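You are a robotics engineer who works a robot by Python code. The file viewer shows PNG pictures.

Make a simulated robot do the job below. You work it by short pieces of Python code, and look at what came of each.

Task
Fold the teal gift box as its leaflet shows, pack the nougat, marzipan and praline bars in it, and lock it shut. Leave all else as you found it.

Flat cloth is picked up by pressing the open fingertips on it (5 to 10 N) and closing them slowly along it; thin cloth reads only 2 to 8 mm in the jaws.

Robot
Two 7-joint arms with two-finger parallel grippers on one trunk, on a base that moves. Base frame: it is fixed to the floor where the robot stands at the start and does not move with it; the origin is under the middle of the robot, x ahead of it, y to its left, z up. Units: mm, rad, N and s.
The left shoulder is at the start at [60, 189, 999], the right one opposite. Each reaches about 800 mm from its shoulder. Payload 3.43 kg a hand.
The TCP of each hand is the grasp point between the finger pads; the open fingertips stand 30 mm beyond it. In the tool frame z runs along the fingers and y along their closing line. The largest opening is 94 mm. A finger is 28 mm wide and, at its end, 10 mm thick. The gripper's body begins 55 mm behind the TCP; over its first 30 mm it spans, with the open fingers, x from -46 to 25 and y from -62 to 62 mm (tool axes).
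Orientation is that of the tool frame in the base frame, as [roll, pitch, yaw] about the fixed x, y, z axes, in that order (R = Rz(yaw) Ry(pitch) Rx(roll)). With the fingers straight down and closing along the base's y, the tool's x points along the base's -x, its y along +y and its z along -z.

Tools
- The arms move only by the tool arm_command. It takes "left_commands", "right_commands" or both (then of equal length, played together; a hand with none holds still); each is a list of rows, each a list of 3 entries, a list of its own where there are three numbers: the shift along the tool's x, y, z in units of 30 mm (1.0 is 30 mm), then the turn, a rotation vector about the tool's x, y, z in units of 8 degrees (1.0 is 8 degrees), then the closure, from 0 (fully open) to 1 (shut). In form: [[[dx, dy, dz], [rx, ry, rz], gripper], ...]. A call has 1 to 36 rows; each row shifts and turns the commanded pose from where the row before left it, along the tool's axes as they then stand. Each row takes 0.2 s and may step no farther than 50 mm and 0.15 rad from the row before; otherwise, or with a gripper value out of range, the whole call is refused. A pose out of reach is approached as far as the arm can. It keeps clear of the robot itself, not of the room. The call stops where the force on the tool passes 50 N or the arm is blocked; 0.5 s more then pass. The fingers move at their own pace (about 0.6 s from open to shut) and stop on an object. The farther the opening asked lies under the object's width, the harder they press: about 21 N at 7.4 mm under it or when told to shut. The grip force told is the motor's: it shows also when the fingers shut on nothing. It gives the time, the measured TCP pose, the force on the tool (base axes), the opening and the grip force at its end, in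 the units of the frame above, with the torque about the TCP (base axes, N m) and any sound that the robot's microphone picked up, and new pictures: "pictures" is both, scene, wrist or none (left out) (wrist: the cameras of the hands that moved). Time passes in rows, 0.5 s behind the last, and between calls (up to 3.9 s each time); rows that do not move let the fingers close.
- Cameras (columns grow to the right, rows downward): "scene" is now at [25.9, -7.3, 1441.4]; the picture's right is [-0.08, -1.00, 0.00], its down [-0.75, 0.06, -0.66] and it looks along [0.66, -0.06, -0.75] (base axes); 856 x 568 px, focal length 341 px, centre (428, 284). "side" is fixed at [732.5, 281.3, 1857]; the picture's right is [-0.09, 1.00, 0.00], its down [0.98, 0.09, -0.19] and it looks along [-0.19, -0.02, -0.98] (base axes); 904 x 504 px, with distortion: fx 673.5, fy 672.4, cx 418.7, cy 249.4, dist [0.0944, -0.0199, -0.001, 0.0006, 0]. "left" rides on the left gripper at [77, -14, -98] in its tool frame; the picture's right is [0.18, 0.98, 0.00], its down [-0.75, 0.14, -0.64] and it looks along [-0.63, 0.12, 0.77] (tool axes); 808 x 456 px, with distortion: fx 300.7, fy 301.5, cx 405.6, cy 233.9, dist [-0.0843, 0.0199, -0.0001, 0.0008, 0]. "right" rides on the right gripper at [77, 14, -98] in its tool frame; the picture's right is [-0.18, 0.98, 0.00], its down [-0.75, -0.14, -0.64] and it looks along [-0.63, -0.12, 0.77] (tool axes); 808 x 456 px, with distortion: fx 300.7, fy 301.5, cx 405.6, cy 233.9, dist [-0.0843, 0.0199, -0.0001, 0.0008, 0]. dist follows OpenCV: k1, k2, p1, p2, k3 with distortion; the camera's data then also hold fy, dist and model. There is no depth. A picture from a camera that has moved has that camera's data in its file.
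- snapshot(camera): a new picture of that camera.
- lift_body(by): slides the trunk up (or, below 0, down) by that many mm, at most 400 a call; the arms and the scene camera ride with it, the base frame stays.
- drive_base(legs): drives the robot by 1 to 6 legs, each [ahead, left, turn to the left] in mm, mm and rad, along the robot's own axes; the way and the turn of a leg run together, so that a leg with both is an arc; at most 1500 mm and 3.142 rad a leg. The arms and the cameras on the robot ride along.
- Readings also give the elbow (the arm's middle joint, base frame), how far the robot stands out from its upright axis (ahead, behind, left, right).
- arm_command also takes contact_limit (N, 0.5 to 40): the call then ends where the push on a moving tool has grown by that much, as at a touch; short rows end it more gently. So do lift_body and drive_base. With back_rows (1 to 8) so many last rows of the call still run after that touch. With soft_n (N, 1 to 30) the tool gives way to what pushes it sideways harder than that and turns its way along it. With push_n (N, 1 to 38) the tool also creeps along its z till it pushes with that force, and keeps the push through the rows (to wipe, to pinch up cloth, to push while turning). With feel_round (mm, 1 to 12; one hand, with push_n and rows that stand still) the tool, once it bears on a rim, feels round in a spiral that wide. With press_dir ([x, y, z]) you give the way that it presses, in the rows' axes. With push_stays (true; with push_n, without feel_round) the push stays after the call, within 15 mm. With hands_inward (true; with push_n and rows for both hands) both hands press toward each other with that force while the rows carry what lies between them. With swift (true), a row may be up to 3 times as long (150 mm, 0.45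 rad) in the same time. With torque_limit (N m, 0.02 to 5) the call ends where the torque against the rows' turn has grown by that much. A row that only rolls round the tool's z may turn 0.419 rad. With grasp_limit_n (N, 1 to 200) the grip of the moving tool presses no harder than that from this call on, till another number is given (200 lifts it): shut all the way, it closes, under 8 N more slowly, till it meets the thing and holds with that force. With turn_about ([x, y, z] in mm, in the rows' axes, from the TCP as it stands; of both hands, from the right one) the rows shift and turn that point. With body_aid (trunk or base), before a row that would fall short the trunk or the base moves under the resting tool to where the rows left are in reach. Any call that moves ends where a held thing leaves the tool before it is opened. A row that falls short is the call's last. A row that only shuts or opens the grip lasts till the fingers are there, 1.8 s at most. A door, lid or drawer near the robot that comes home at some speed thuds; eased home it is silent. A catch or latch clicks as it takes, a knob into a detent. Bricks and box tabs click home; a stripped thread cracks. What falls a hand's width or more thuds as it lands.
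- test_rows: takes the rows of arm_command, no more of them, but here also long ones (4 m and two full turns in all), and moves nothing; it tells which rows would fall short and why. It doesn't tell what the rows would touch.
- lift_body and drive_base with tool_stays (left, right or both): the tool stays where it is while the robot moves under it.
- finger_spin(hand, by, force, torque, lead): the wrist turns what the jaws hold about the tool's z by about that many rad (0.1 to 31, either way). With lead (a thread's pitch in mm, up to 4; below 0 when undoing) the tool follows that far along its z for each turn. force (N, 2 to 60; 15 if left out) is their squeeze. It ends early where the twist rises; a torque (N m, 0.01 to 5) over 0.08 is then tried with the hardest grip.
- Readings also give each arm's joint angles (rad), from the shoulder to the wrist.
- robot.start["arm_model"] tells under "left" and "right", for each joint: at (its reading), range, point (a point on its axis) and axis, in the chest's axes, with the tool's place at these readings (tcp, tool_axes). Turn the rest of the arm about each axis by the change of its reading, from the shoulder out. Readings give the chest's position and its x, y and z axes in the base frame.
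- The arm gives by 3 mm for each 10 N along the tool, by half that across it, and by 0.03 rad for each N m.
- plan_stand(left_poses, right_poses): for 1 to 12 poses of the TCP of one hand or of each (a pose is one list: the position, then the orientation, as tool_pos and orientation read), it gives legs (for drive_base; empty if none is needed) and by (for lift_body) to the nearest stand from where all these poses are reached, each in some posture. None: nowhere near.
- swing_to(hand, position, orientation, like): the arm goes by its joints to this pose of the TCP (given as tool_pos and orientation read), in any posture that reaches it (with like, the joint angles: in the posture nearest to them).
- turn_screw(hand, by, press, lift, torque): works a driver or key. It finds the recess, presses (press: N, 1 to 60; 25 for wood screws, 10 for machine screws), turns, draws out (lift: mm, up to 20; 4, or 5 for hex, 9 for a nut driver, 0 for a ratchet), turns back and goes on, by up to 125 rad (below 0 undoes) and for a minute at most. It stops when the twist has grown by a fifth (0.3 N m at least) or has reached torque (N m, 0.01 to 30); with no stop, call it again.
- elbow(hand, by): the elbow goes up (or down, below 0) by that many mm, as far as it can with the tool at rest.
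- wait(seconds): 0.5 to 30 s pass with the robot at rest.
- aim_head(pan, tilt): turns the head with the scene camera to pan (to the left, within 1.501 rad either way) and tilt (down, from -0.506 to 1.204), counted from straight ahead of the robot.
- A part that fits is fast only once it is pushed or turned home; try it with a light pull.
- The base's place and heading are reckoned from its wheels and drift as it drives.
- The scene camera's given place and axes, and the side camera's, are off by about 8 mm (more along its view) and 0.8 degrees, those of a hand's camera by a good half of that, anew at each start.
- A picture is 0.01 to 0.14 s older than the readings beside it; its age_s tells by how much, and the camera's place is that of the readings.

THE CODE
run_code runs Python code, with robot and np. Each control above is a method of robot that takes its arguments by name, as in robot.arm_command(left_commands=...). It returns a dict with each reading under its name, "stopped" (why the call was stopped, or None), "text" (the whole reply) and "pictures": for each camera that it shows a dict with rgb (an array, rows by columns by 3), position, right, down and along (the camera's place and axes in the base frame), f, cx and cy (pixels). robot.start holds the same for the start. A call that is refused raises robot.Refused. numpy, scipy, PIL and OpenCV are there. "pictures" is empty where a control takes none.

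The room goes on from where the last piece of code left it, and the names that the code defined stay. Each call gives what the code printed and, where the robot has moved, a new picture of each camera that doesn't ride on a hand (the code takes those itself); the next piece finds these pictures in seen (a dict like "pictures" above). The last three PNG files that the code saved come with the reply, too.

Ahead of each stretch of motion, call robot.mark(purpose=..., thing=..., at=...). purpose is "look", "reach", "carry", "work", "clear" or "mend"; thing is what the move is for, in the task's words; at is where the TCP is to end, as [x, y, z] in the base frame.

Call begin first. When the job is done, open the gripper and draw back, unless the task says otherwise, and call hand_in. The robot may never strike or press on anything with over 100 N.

Request:
begin()

```text
The code runs in /workdir/runs/start0.
time: 0.0
left_tool_pos: [416.4, 137.0, 963.0]
left_orientation: [-3.141, 0.0, 3.141]
left_force: [0.5, 0.1, 0.0]
left_wrist_torque: [0.03, -0.01, -0.01]
left_gripper_width: 94.2
left_grasp_force: 0.0
left_joint angles: [-0.143, 0.257, 0.026, 1.899, 0.0, 0.96, 0.143]
left_elbow: [175.5, 173.2, 1293.7]
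right_tool_pos: [311.9, -160.2, 965.0]
right_orientation: [3.141, -0.002, -3.14]
right_force: [-0.2, 0.4, 0.0]
right_wrist_torque: [-0.02, -0.01, -0.01]
right_gripper_width: 94.0
right_grasp_force: 0.0
right_joint angles: [-0.113, -0.157, 0.216, 2.187, 0.0, 0.895, 0.113]
right_elbow: [77.9, -188.0, 1312.5]
trunk travel left (down, up): [-571.0, 419.0]
robot x, y, heading: [-0.4, -1.9, -0.001]
stands out: [463.0, 230.0, 263.0, 261.0]
chest position: [0.8, -0.5, 998.4]
chest axes: [[1.0, 0.0, -0.0009], [0.0, 1.0, 0.0001], [0.0009, -0.0001, 1.0]]
head pan, tilt: [-0.084, 0.852]
at 0 s; pictures: scene, side
```

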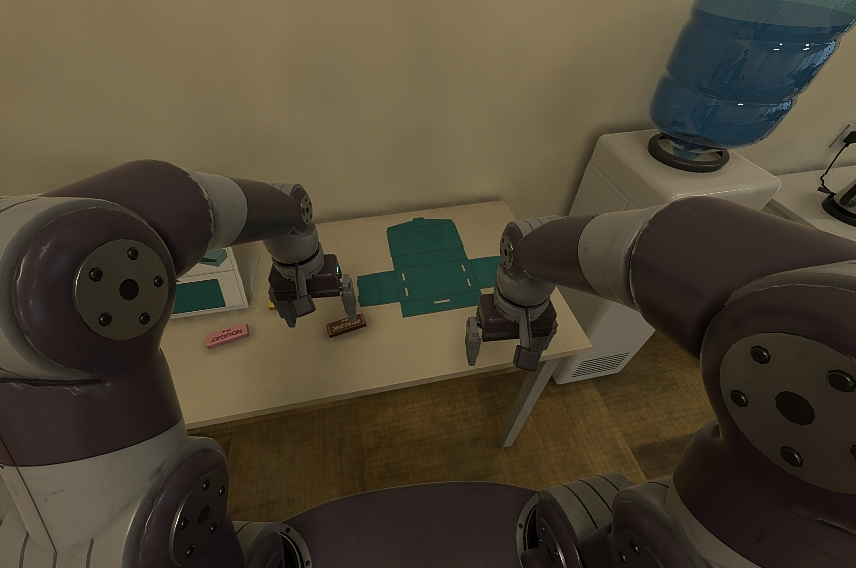

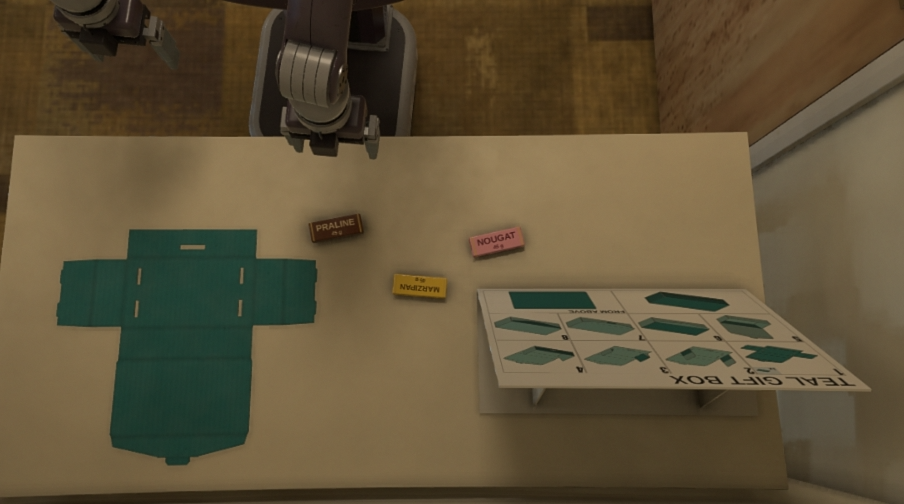

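```python
from PIL import Image
import cv2, os, json
print(robot.start.keys())
print(robot.start['arm_model'])
P={}
for c in ['scene','side','left','right']:
    r=robot.snapshot(camera=c)
    P[c]=r['pictures'][c]
    print(c,{k:v for k,v in P[c].items() if k!='rgb'})
    Image.fromarray(P[c]['rgb']).save(f'{c}0.png')
im=Image.fromarray(P['side']['rgb']).crop((460,270,890,410)).rotate(180).resize((1720,560),Image.LANCZOS); im.save('leaf_side.png')
print(os.getcwd(), os.listdir('.'))
```

```text
dict_keys(['stopped', 'text', 'time', 'left_tool_pos', 'left_orientation', 'left_force', 'left_wrist_torque', 'left_gripper_width', 'left_grasp_force', 'left_joint angles', 'left_elbow', 'right_tool_pos', 'right_orientation', 'right_force', 'right_wrist_torque', 'right_gripper_width', 'right_grasp_force', 'right_joint angles', 'right_elbow', 'trunk travel left (down, up)', 'robot x, y, heading', 'stands out', 'chest position', 'chest axes', 'head pan, tilt', 'pictures', 'arm_model'])
{'left': {'at': [-0.14329, 0.25639, 0.02601, 1.89909, -0.00017, 0.96011, 0.14329], 'range': [[-2.25147, 2.25147], [-0.31416, 2.70526], [-0.45379, 1.65806], [0.03491, 2.56563], [-2.86234, 2.86234], [-2.00713, 0.95993], [-3.00197, 3.00197]], 'point': [[59.2, 188.9, -99.6], [59.1, 188.9, 0.4], [98.8, 183.2, 154.0], [175.5, 172.1, 296.9], [265.3, 159.1, 275.8], [414.6, 137.6, 170.4], [414.6, 137.6, 100.4]], 'axis': [[-0.0009, 0.0001, 1.0], [0.1428, 0.9898, 0.0], [0.1428, 0.9898, 0.0], [0.1428, 0.9898, 0.0], [-0.8114, 0.117, 0.5727], [0.1428, 0.9897, 0.0001], [-0.0009, 0.0, 1.0]], 'slides': [False, False, False, False, False, False, False], 'tcp': [414.8, 137.6, -34.6], 'tool_axes': [[-1.0, 0.0, -0.0009], [0.0, 1.0, 0.0], [0.0009, 0.0, -1.0]]}, 'right': {'at': [-0.1138, -0.15795, 0.21712, 2.18655, -0.00017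, 0.89623, 0.1138], 'range': [[-2.25147, 2.25147], [-0.31416, 2.70526], [-0.45379, 1.65806], [0.03491, 2.56563], [-2.86234, 2.86234], [-2.00713, 0.95993], [-3.00197, 3.00197]], 'point': [[59.2, -188.8, -99.5], [59.1, -188.8, 0.5], [34.2, -191.6, 157.2], [77.7, -186.6, 313.7], [166.4, -176.4, 286.8], [309.2, -160.1, 172.0], [309.3, -160.1, 102.0]], 'axis': [[0.0009, -0.0001, -1.0], [-0.1136, 0.9935, -0.0002], [-0.1136, 0.9935, -0.0002], [-0.1136, 0.9935, -0.0002], [0.7763, 0.0887, -0.6241], [-0.1137, 0.9935, -0.0003], [0.0007, -0.0002, -1.0]], 'slides': [False, False, False, False, False, False, False], 'tcp': [309.4, -160.2, -33.0], 'tool_axes': [[-1.0, -0.0001, -0.0007], [-0.0001, 1.0, -0.0002], [0.0007, -0.0002, -1.0]]}}
scene {'position': array([  25.9,   -7.3, 1441.4]), 'right': array([-0.0845, -0.9964,  0.    ]), 'down': array([-0.7504,  0.0637, -0.658 ]), 'along': array([ 0.6556, -0.0556, -0.7531]), 'f': 341.1, 'cx': 428.0, 'cy': 284.0, 'age_s': 0.025}
side {'position': array([ 732.5,  281.3, 1857. ]), 'right': array([-0.0948,  0.9955,  0.    ]), 'down': array([ 0.9774,  0.0931, -0.1895]), 'along': array([-0.1887, -0.018 , -0.9819]), 'f': 673.5, 'cx': 418.7, 'cy': 249.4, 'fy': 672.4, 'dist': array([ 0.0944, -0.0199, -0.001 ,  0.0006,  0.    ]), 'model': 'radial', 'age_s': 0.02}
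left {'position': array([ 340.9,  125.6, 1061.7]), 'right': array([-0.1839,  0.9829, -0.001 ]), 'down': array([0.7535, 0.1416, 0.642 ]), 'along': array([ 0.6312,  0.1173, -0.7667]), 'f': 300.7, 'cx': 405.6, 'cy': 233.9, 'fy': 301.5, 'dist': array([-0.0843,  0.0199, -0.0001,  0.0008,  0.    ]), 'model': 'radial', 'age_s': 0.032}
right {'position': array([ 234.9, -145.5, 1062.9]), 'right': array([ 0.1848,  0.9827, -0.0016]), 'down': array([ 0.7537, -0.1406,  0.642 ]), 'along': array([ 0.6307, -0.1198, -0.7667]), 'f': 300.7, 'cx': 405.6, 'cy': 233.9, 'fy': 301.5, 'dist': array([-0.0843,  0.0199, -0.0001,  0.0008,  0.    ]), 'model': 'radial', 'age_s': 0.051}
/workdir/runs/start0 ['now.json', '.link', 'left0.png', 'leaf_side.png', '.new', '.mark', 'side0.png', '.shown', 'right0.png', 'scene0.png', 'printed.txt', 'pics']
at 0 s; pictures: left0.png, right0.png, leaf_side.png
```

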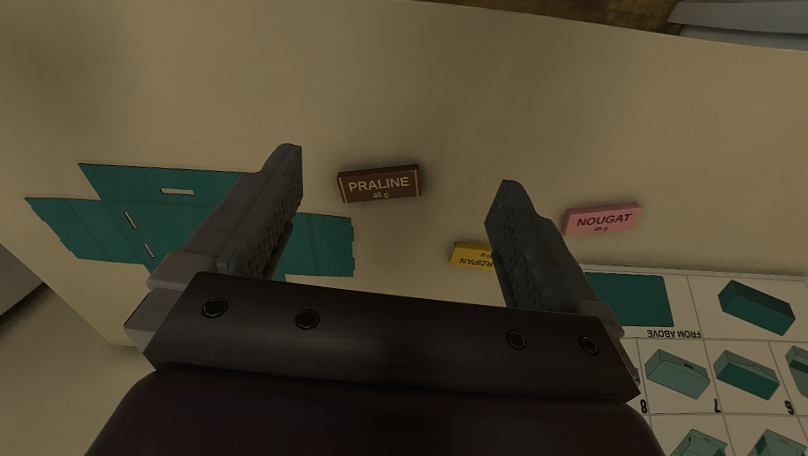

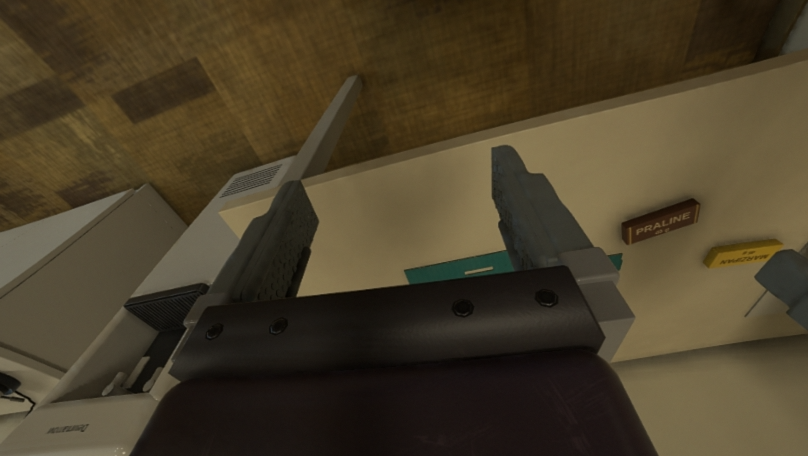

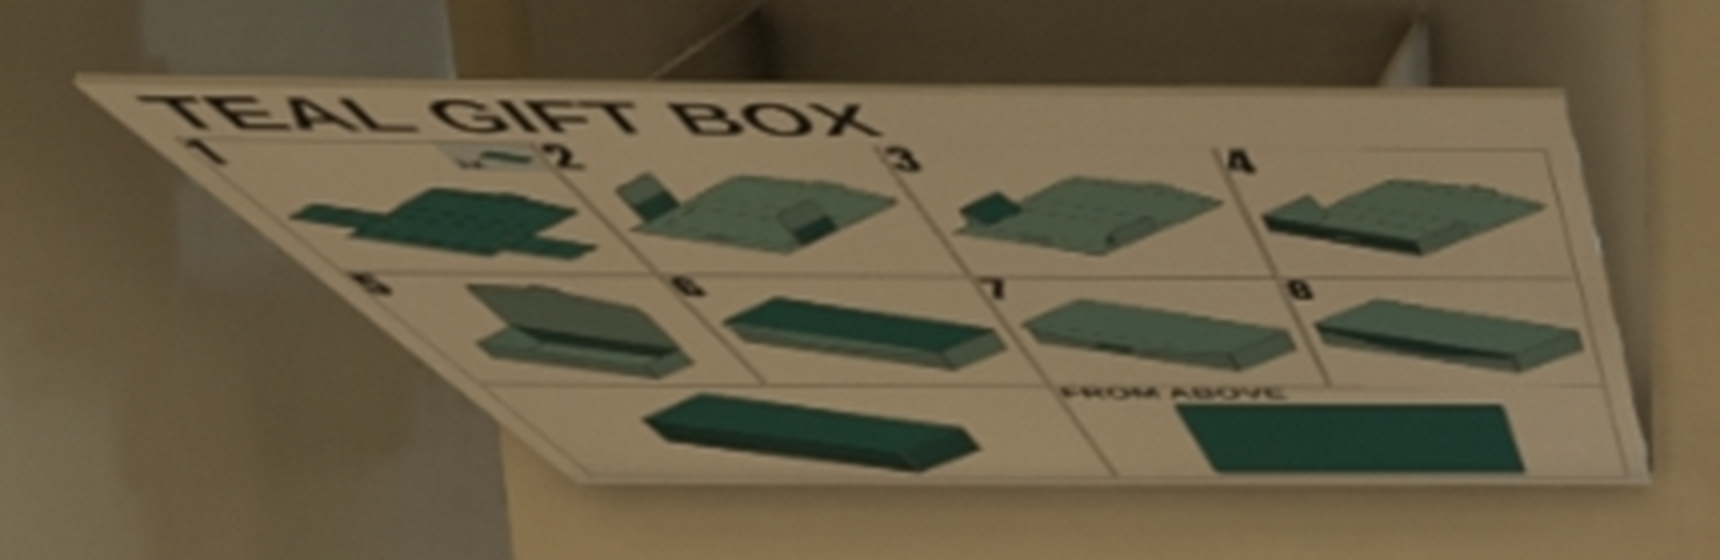

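```python
def avg(c,n=8):
    ims=[]
    for i in range(n):
        p=robot.snapshot(camera=c)['pictures'][c]; ims.append(p['rgb'].astype(float))
    p=dict(p); p['rgb']=np.mean(ims,0); return p
S=avg('side',12)
def sv(a,name,g=1.0):
    a=np.clip(255*(np.asarray(a,float)/255)**g,0,255).astype(np.uint8); Image.fromarray(a).save(name)
src=np.float32([[871,391],[499,388],[477,289],[745,289]])
dst=np.float32([[0,0],[1600,0],[1600,1200],[0,1200]])
H=cv2.getPerspectiveTransform(src,dst)
sv(cv2.warpPerspective(S['rgb'].astype(np.float32),H,(1600,1200),flags=cv2.INTER_CUBIC).clip(0,255),'leaf_rect.png',0.7)
a=S['rgb'][215:480,45:330]
sv(cv2.resize(a,None,fx=5,fy=5,interpolation=cv2.INTER_CUBIC).clip(0,255),'blank.png',0.6)
```

```text
at 0 s; pictures: leaf_rect.png, blank.png
```

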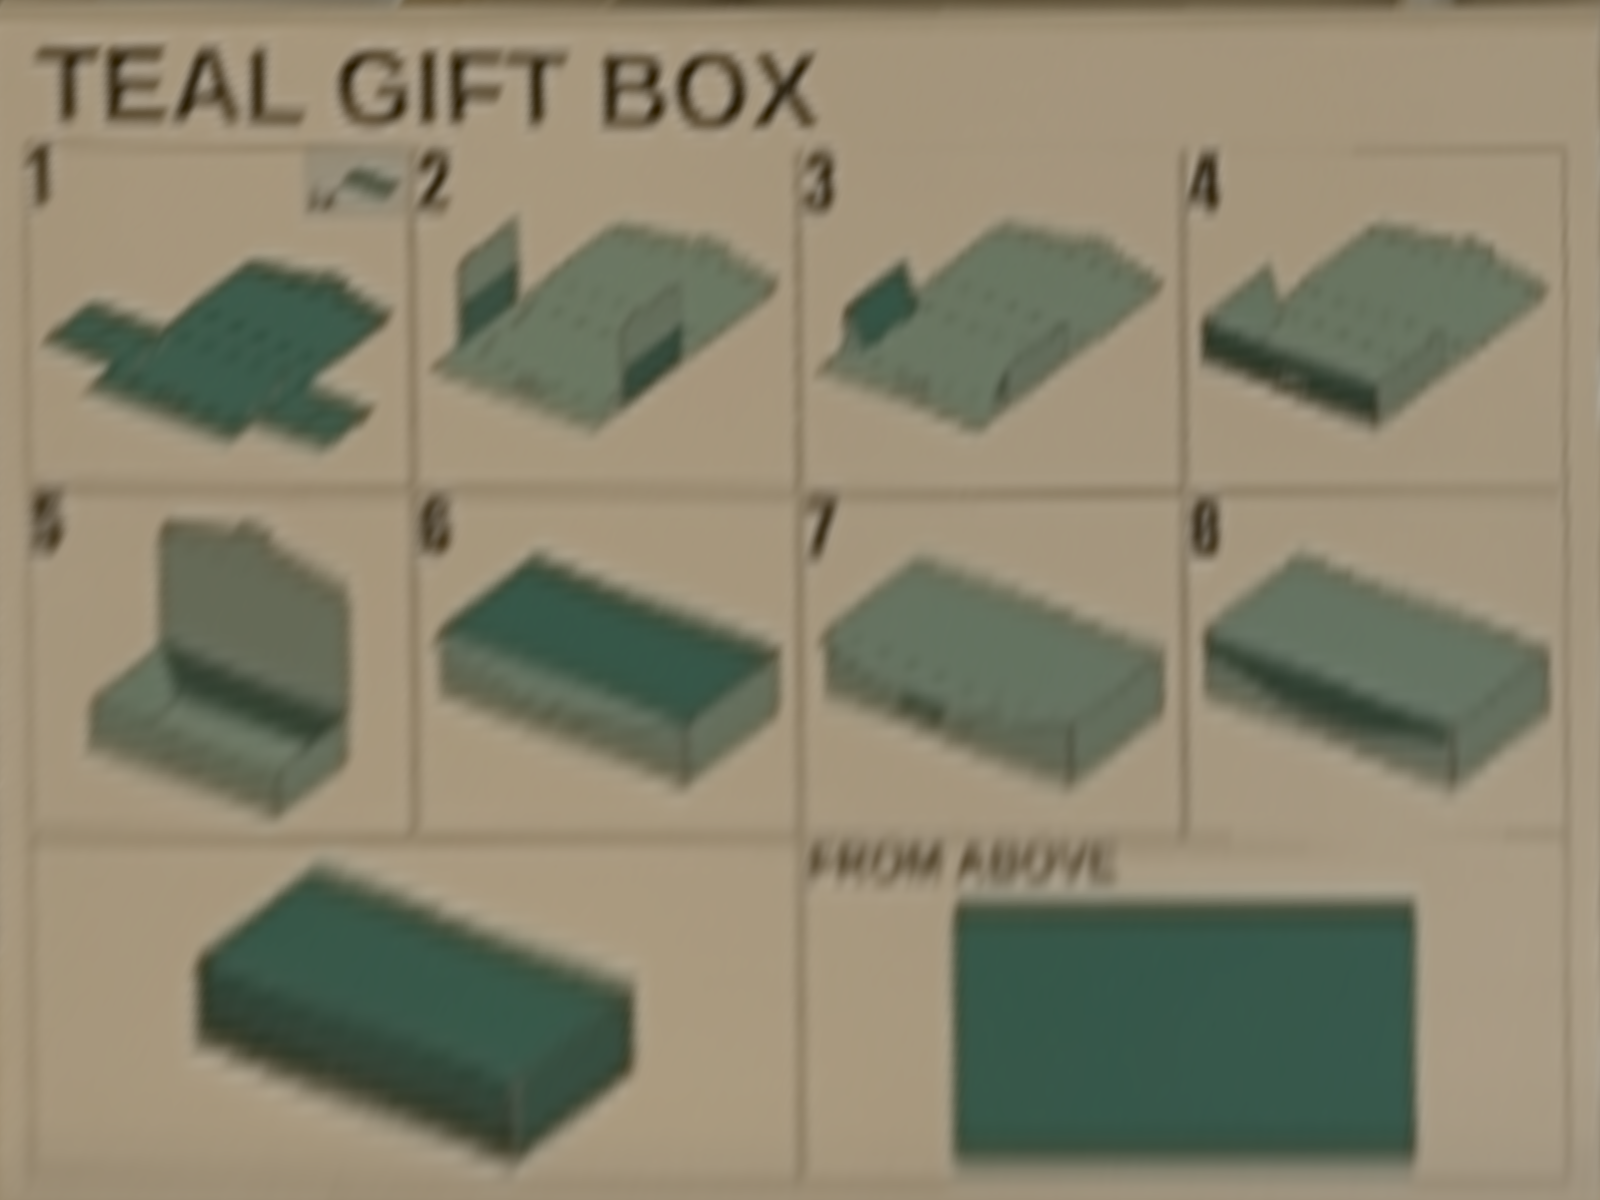

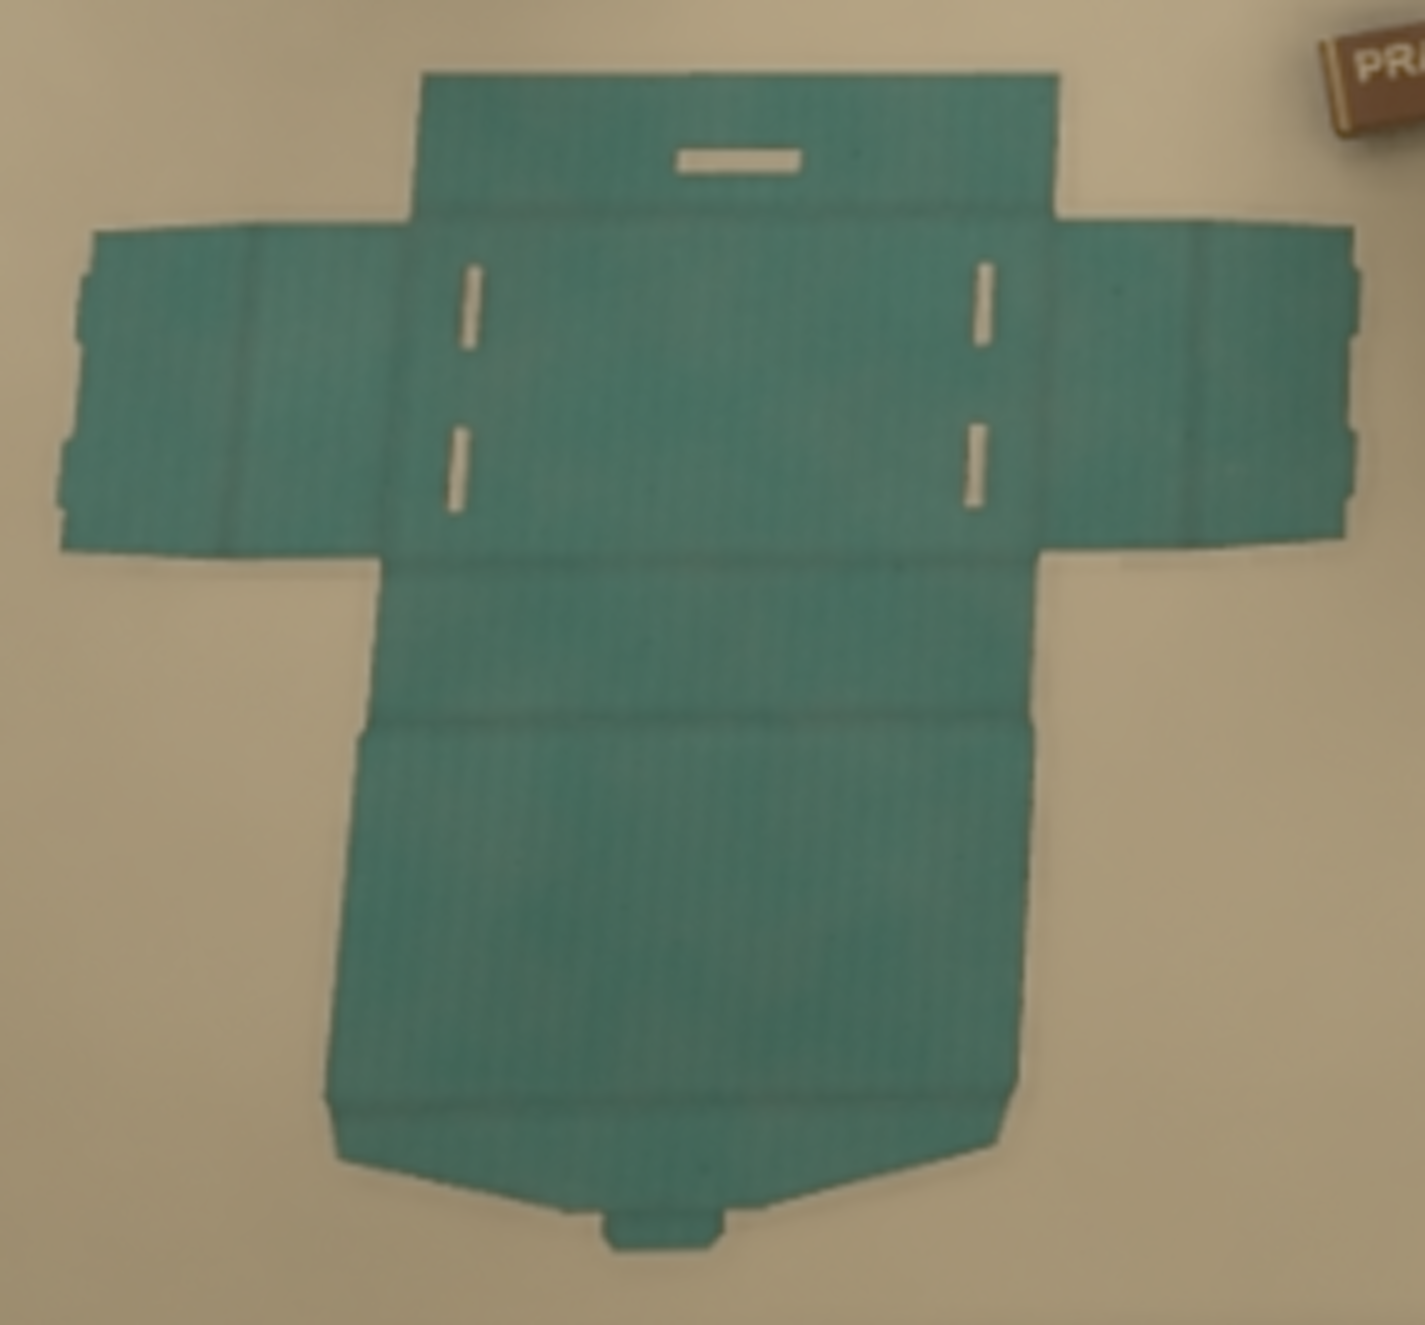

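```python
SC=avg('scene',8); L=avg('left',8); R=avg('right',8)
def crop(p,x0,y0,x1,y1,s,name,g=0.6,rot=False,grid=True):
    a=cv2.resize(np.asarray(p['rgb'],np.float32)[y0:y1,x0:x1],None,fx=s,fy=s,interpolation=cv2.INTER_CUBIC).clip(0,255)
    a=np.ascontiguousarray(np.clip(255*(a/255)**g,0,255).astype(np.uint8))
    if grid and not rot:
        st=10 if s>=7 else (20 if s>=3 else 50)
        for x in range((x0//st+1)*st,x1,st):
            X=int((x-x0+0.5)*s); cv2.line(a,(X,0),(X,8),(255,255,0),1); cv2.putText(a,str(x),(X-12,20),0,0.4,(255,255,0),1)
        for y in range((y0//st+1)*st,y1,st):
            Y=int((y-y0+0.5)*s); cv2.line(a,(0,Y),(8,Y),(255,255,0),1); cv2.putText(a,str(y),(10,Y+4),0,0.4,(255,255,0),1)
    if rot: a=a[::-1,::-1]
    Image.fromarray(a).save(name)
crop(SC,340,200,520,330,8,'a.png')
crop(L,10,130,380,300,4,'b.png')
crop(L,600,260,808,456,6,'c.png',rot=True)
```

```text
at 0 s; pictures: a.png, b.png, c.png
```

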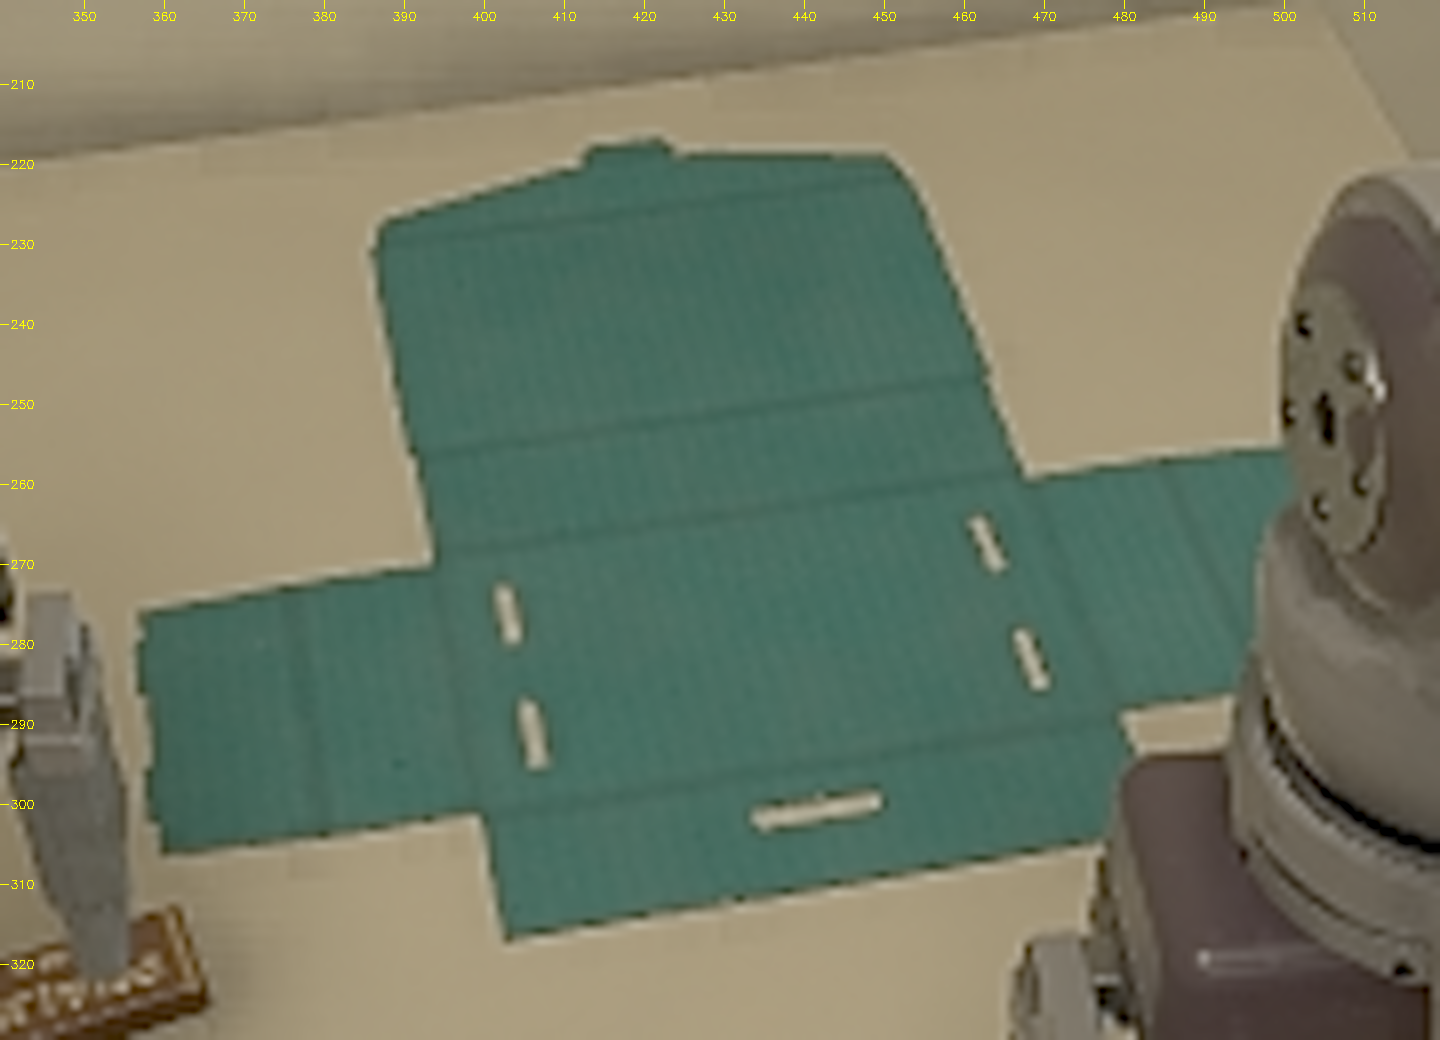

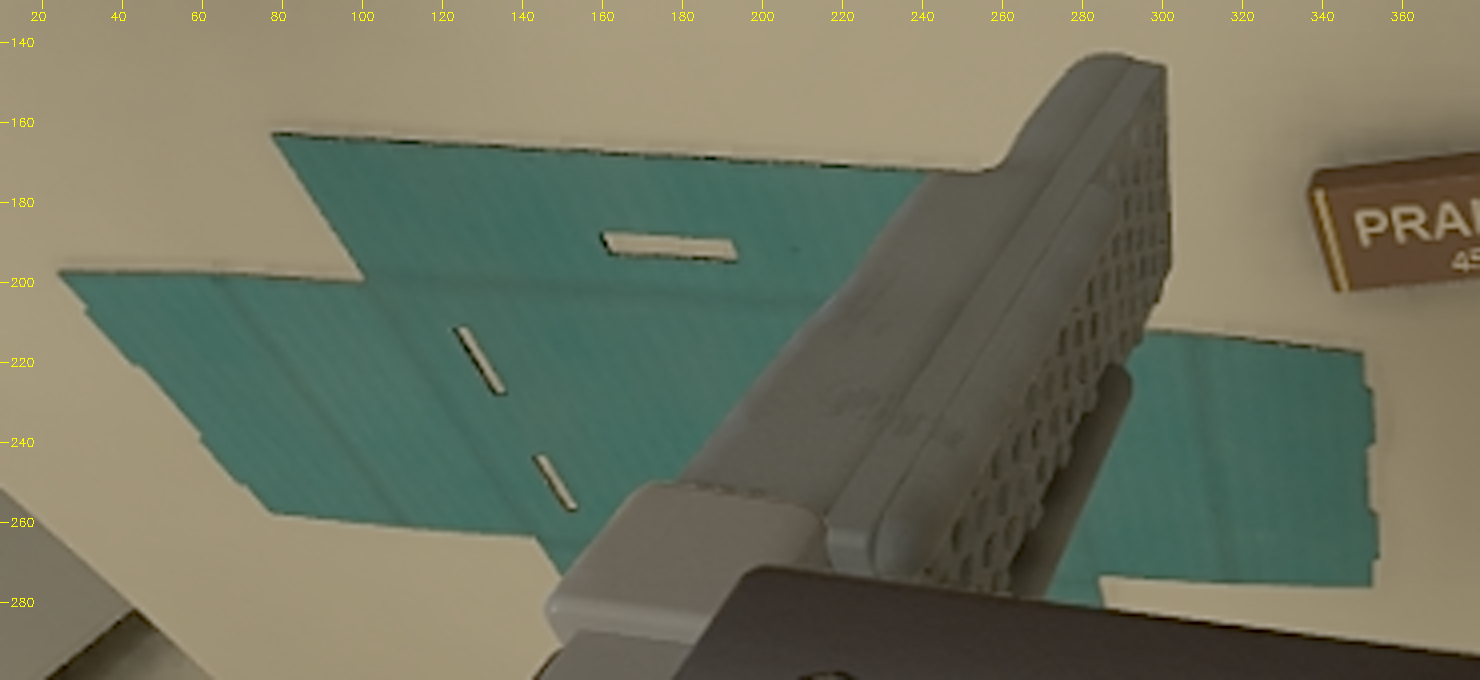

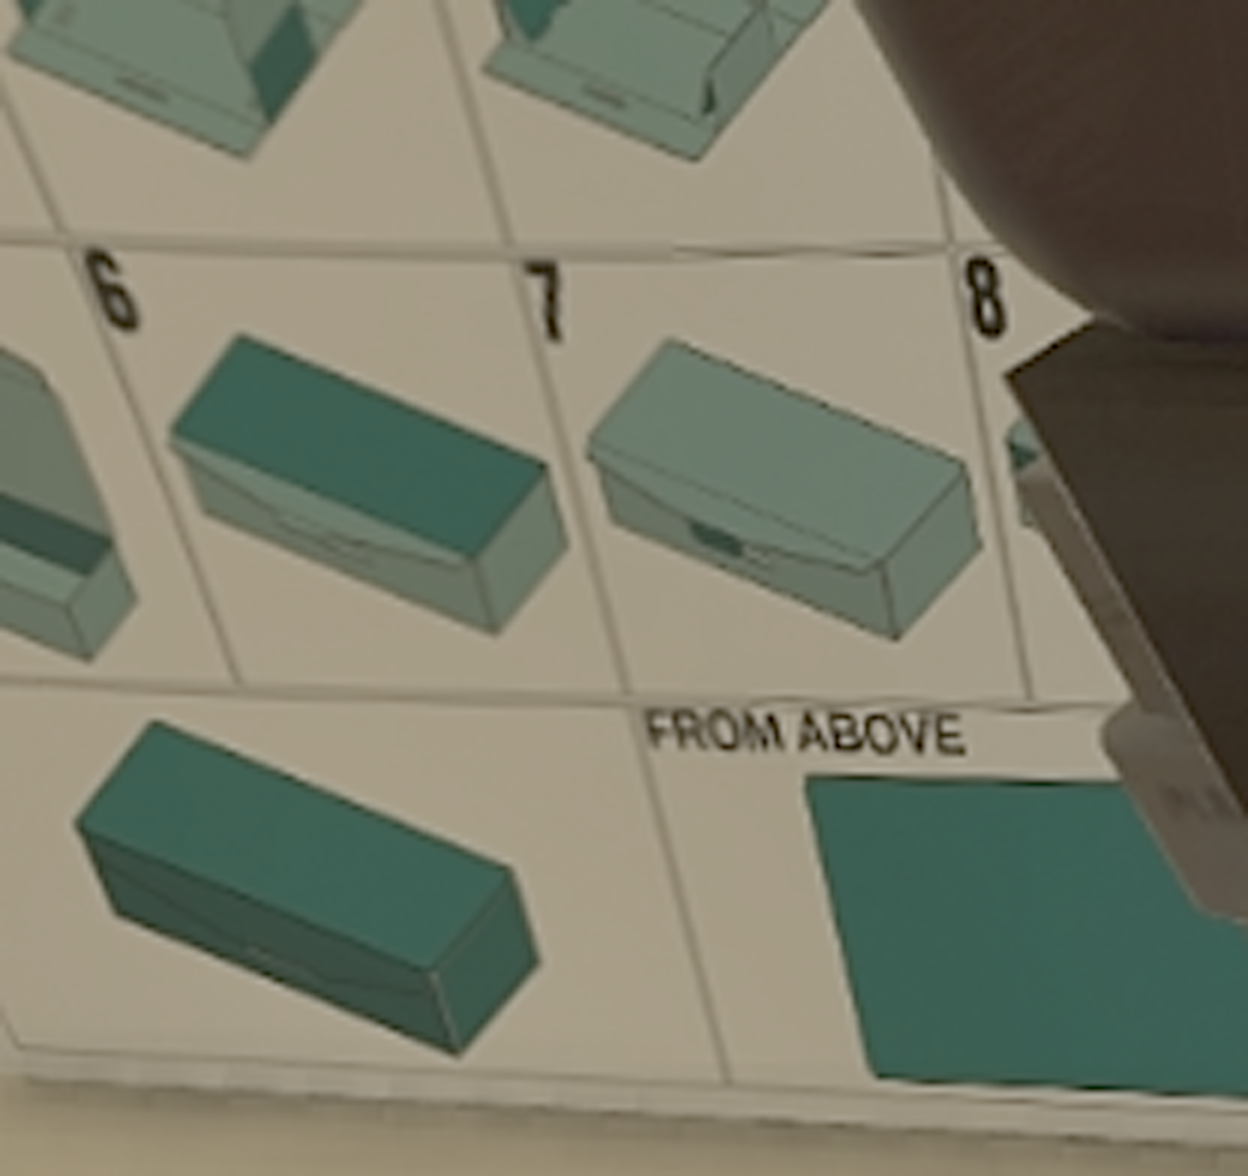

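```python
from scipy.spatial.transform import Rotation as Rot
from scipy.optimize import least_squares
np.set_printoptions(precision=2,suppress=True,linewidth=160)
def K(p): return np.array([[p['f'],0,p['cx']],[0,p.get('fy',p['f']),p['cy']],[0,0,1]],float)
def D(p): return np.array(p.get('dist',np.zeros(5)),float)
def RC(p):
    M=np.array([p['right'],p['down'],p['along']],float).T
    u,s,vt=np.linalg.svd(M); return u@vt
def ray(p,uv):
    n=cv2.undistortPointsIter(np.array(uv,float).reshape(1,1,2),K(p),D(p),None,None,(3,50,1e-9))[0,0]
    d=RC(p)@np.array([n[0],n[1],1]); return np.array(p['position'],float),d/np.linalg.norm(d)
def proj(p,X):
    X=np.atleast_2d(np.array(X,float)); c=(X-p['position'])@RC(p)
    return cv2.projectPoints(c,np.zeros(3),np.zeros(3),K(p),D(p))[0][:,0]
def onz(p,uv,z):
    o,d=ray(p,uv); return o+d*(z-o[2])/d[2]
def tri(obs):
    A=np.zeros((3,3));b=np.zeros(3)
    for p,uv in obs:
        o,d=ray(p,uv); M=np.eye(3)-np.outer(d,d); A+=M;b+=M@o
    X=np.linalg.solve(A,b); return X,[np.linalg.norm(np.cross(X-ray(p,uv)[0],ray(p,uv)[1])) for p,uv in obs]
s_=lambda X,Y:((X+.5)/5-.5+45,(Y+.5)/5-.5+215)
c_=lambda X,Y:((X+.5)/8-.5+340,(Y+.5)/8-.5+200)
l_=lambda X,Y:((X+.5)/4-.5+10,(Y+.5)/4-.5+130)
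F={'fslot':dict(S=s_(739,160),SC=c_(817,810),L=l_(670,246)),
'sRf':dict(S=s_(472,306),SC=c_(1031,659),L=l_(480,360)),
'sRb':dict(S=s_(459,469),SC=c_(987,542),L=l_(555,483)),
'sLf':dict(S=s_(985,303),SC=c_(533,735)),
'sLb':dict(S=s_(976,465),SC=c_(508,613)),
'fR':dict(S=s_(422,72),L=l_(271,133)),
'fL':dict(S=s_(1059,72),SC=c_(505,942)),
'bRf':dict(S=s_(411,221),SC=c_(1121,711),L=l_(365,282)),
'bRb':dict(S=s_(383,558),SC=c_(1026,479),L=l_(536,535)),
'bLf':dict(S=s_(1055,218),SC=c_(481,813)),
'bLb':dict(S=s_(1038,551),SC=c_(434,565),L=l_(1098,575)),
'wRf':dict(S=s_(95,232),L=l_(56,272)),
'wRb':dict(S=s_(61,550),L=l_(272,514)),
'wLf':dict(S=s_(1355,226),SC=c_(160,856),L=l_(1364,353)),
'wLb':dict(S=s_(1345,539),SC=c_(138,610),L=l_(1373,587)),
'tip':dict(S=s_(661,1250),SC=c_(626,141)),
'flR':dict(S=s_(338,1160),SC=c_(890,153)),
'flL':dict(S=s_(997,1144),SC=c_(380,222)),
'ldR':dict(S=s_(326,1100),SC=c_(912,182)),
'ldL':dict(S=s_(1017,1085),SC=c_(369,250)),
}
C=dict(S=S,SC=SC,L=L,R=R)
for k,o in F.items():
    X,e=tri([(C[c],uv) for c,uv in o.items()]); print(k,X,np.array(e))
crop(R,390,190,800,300,4,'a.png')
crop(S,295,200,540,315,6,'b.png')
crop(L,320,150,660,280,4,'c.png')
```

```text
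fslot [553.06 -94.57 780.7 ] [ 7.91 11.74  4.54]
sRf [ 608.31 -170.09  780.98] [ 7.41 10.7   3.91]
sRb [ 659.85 -164.02  782.28] [ 7.8  10.76  3.41]
sLf [591.31  -8.86 774.18] [10.56 10.56]
sLb [643.56  -3.19 775.84] [10.92 10.92]
fR [ 538.03 -204.39  781.86] [1.63 1.63]
fL [512.57   3.14 771.91] [10.42 10.42]
bRf [ 583.2  -194.35  781.23] [6.64 9.93 3.86]
bRb [ 689.5  -182.19  781.47] [ 7.9  10.77  3.33]
bLf [561.33   8.93 773.48] [10.27 10.27]
bLb [667.89  19.6  781.15] [ 9.56 13.73  4.66]
wRf [ 599.26 -294.83  782.99] [1.39 1.39]
wRb [ 699.42 -283.88  784.05] [2.11 2.11]
wLf [554.44 104.94 779.75] [ 9.04 14.88  6.4 ]
wLb [654.83 115.38 781.71] [ 9.83 15.22  5.67]
tip [886.76 -58.55 779.59] [11.31 11.31]
flR [ 869.36 -158.94  780.22] [10.02 10.02]
flL [847.94  36.59 777.7 ] [12.29 12.29]
ldR [ 852.61 -165.79  779.18] [10.5 10.5]
ldL [830.13  40.48 779.23] [12.47 12.47]
at 0 s; pictures: a.png, b.png, c.png
```

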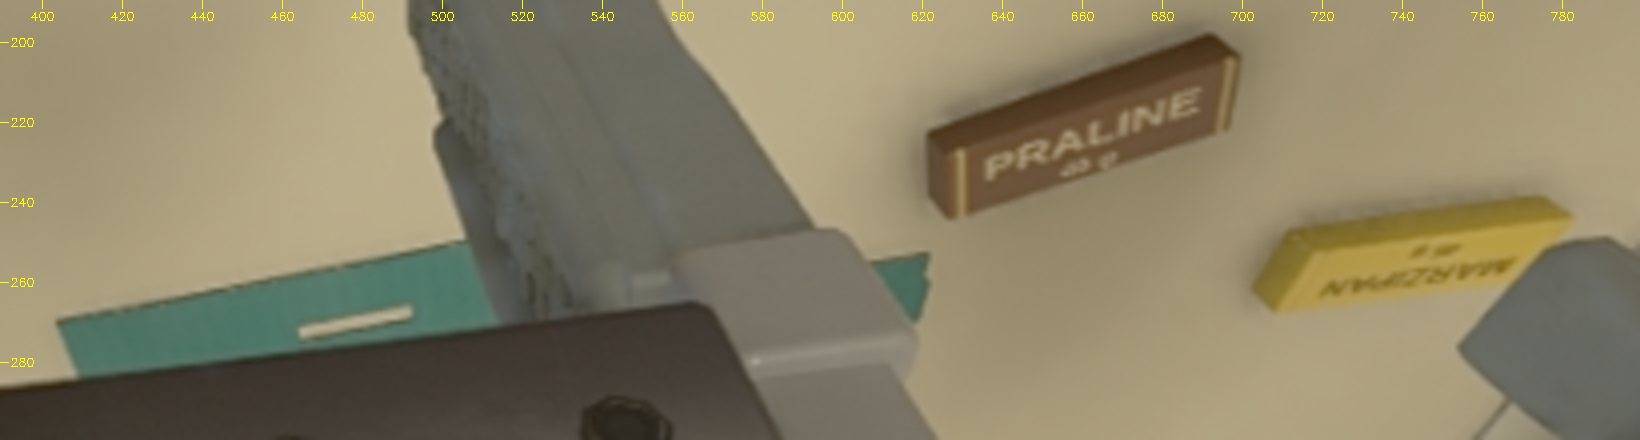

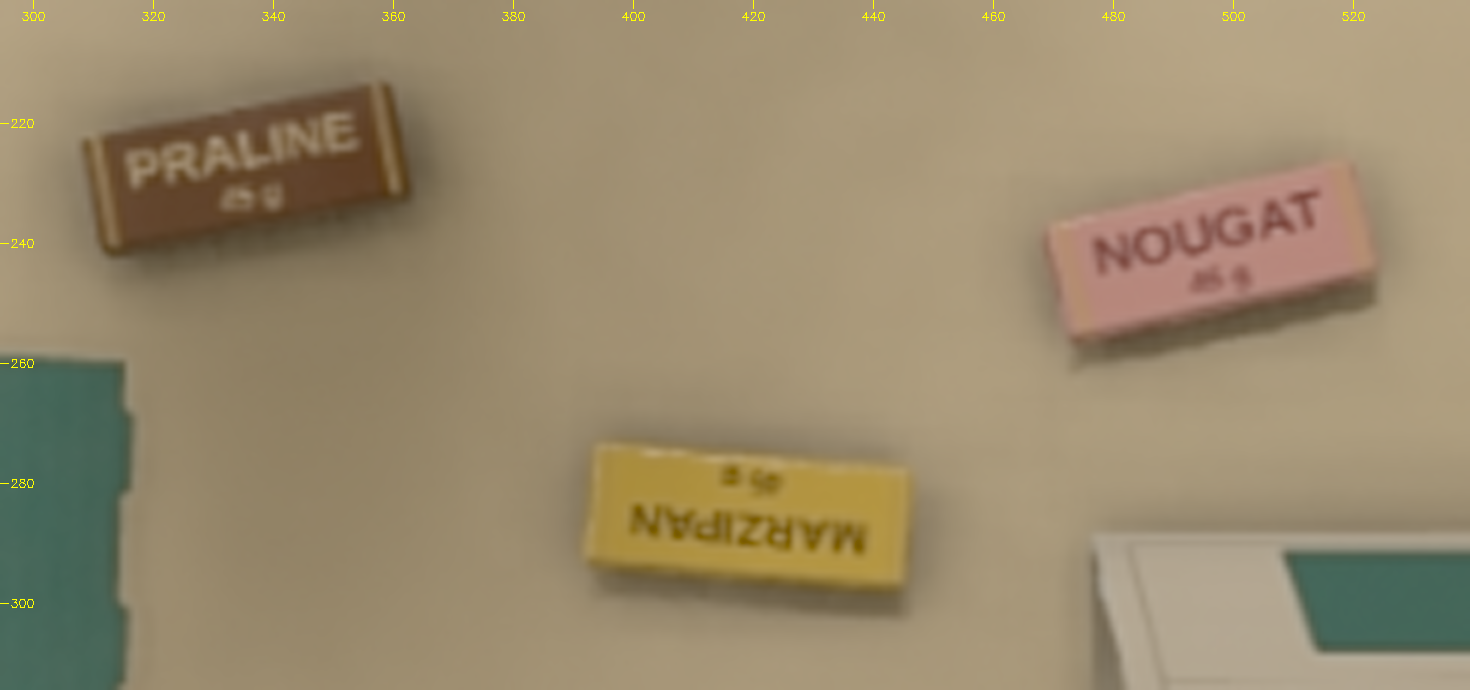

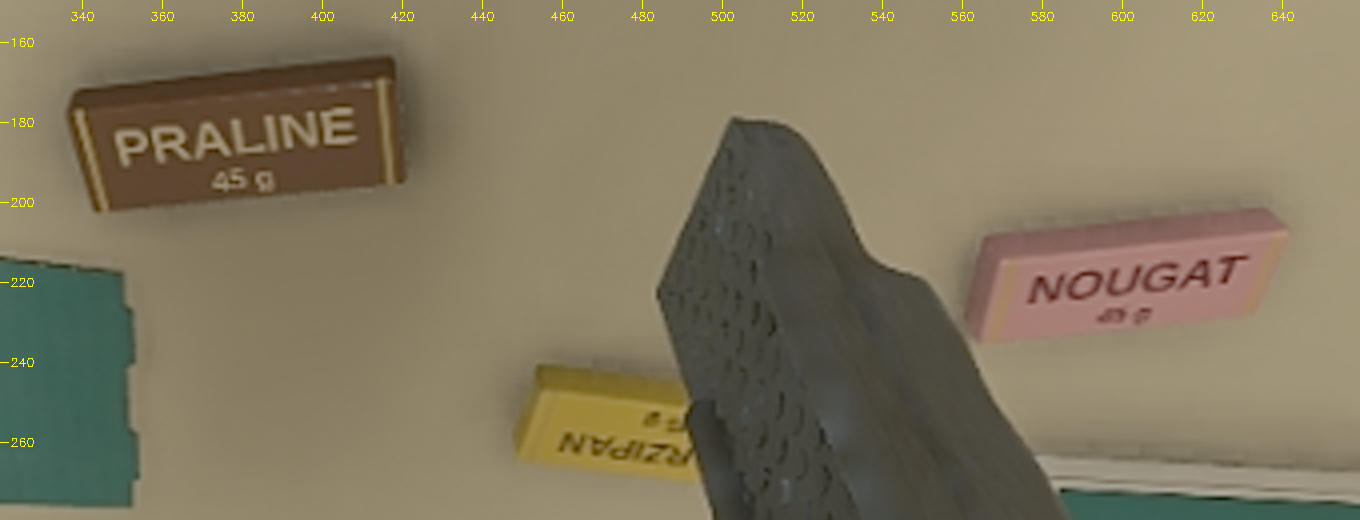

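```python
ZT=781.
sl=[onz(S,F[k]['S'],ZT) for k in ['sRf','sRb','sLf','sLb']]
c0=np.mean(sl,0); vv=(sl[2]+sl[3]-sl[0]-sl[1]); vv/=np.linalg.norm(vv); uu=np.cross(vv,[0,0,1])
print(c0,uu,np.degrees(np.arctan2(uu[1],uu[0])))
for k in F: 
    X=onz(S,F[k]['S'],ZT)-c0; print(k,round(X@uu,1),round(X@vv,1))
def topview(p,c0,uu,vv,ur,vr,s,name=None,g=0.6,grid=20):
    U,V=np.meshgrid(np.arange(ur[1],ur[0],-1/s),np.arange(vr[1],vr[0],-1/s),indexing='ij')
    X=c0+U[...,None]*uu+V[...,None]*vv
    c=(X-p['position'])@RC(p); x=c[...,0]/c[...,2]; y=c[...,1]/c[...,2]; k1,k2,p1,p2,k3=D(p); r2=x*x+y*y
    f=1+k1*r2+k2*r2**2; xd=x*f+2*p1*x*y+p2*(r2+2*x*x); yd=y*f+p1*(r2+2*y*y)+2*p2*x*y
    Km=K(p); a=cv2.remap(np.asarray(p['rgb'],np.float32),(Km[0,0]*xd+Km[0,2]).astype(np.float32),(Km[1,1]*yd+Km[1,2]).astype(np.float32),cv2.INTER_CUBIC).clip(0,255)
    if name:
        b=np.ascontiguousarray((255*(a/255)**g).astype(np.uint8))
        for u in range(int(np.ceil(ur[0]/grid))*grid,int(ur[1]),grid):
            Y=int((ur[1]-u)*s); cv2.line(b,(0,Y),(10,Y),(255,255,0),1); cv2.putText(b,str(u),(12,Y+4),0,0.4,(255,255,0),1)
        for v in range(int(np.ceil(vr[0]/grid))*grid,int(vr[1]),grid):
            Xx=int((vr[1]-v)*s); cv2.line(b,(Xx,0),(Xx,10),(255,255,0),1); cv2.putText(b,str(v),(Xx-12,22),0,0.4,(255,255,0),1)
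        Image.fromarray(b).save(name)
    return a,U,V
a,U,V=topview(S,c0,uu,vv,(-120,290),(-220,220),4,'a.png')
import matplotlib
```

```text
[628.74 -95.02 781.  ] [ 1.   0.1 -0. ] 5.668292593594887
fslot -73.2 0.1
sRf -26.0 -80.4
sRb 26.0 -80.3
sLf -26.1 80.5
sLb 26.1 80.2
fR -102.5 -101.6
fL -102.1 100.9
bRf -53.6 -101.4
bRb 53.7 -101.2
bLf -53.8 101.6
bLb 53.5 101.0
wRf -50.5 -198.1
wRb 50.1 -198.4
wLf -50.7 198.0
wLb 50.4 197.5
tip 262.0 -0.6
flR 234.1 -97.9
flL 233.3 97.7
ldR 216.7 -103.2
ldL 216.1 102.7
Traceback (most recent call last):
  File "code5", line 23, in <module>
    import matplotlib
ModuleNotFoundError: No module named 'matplotlib'
at 0 s; pictures: a.png
```

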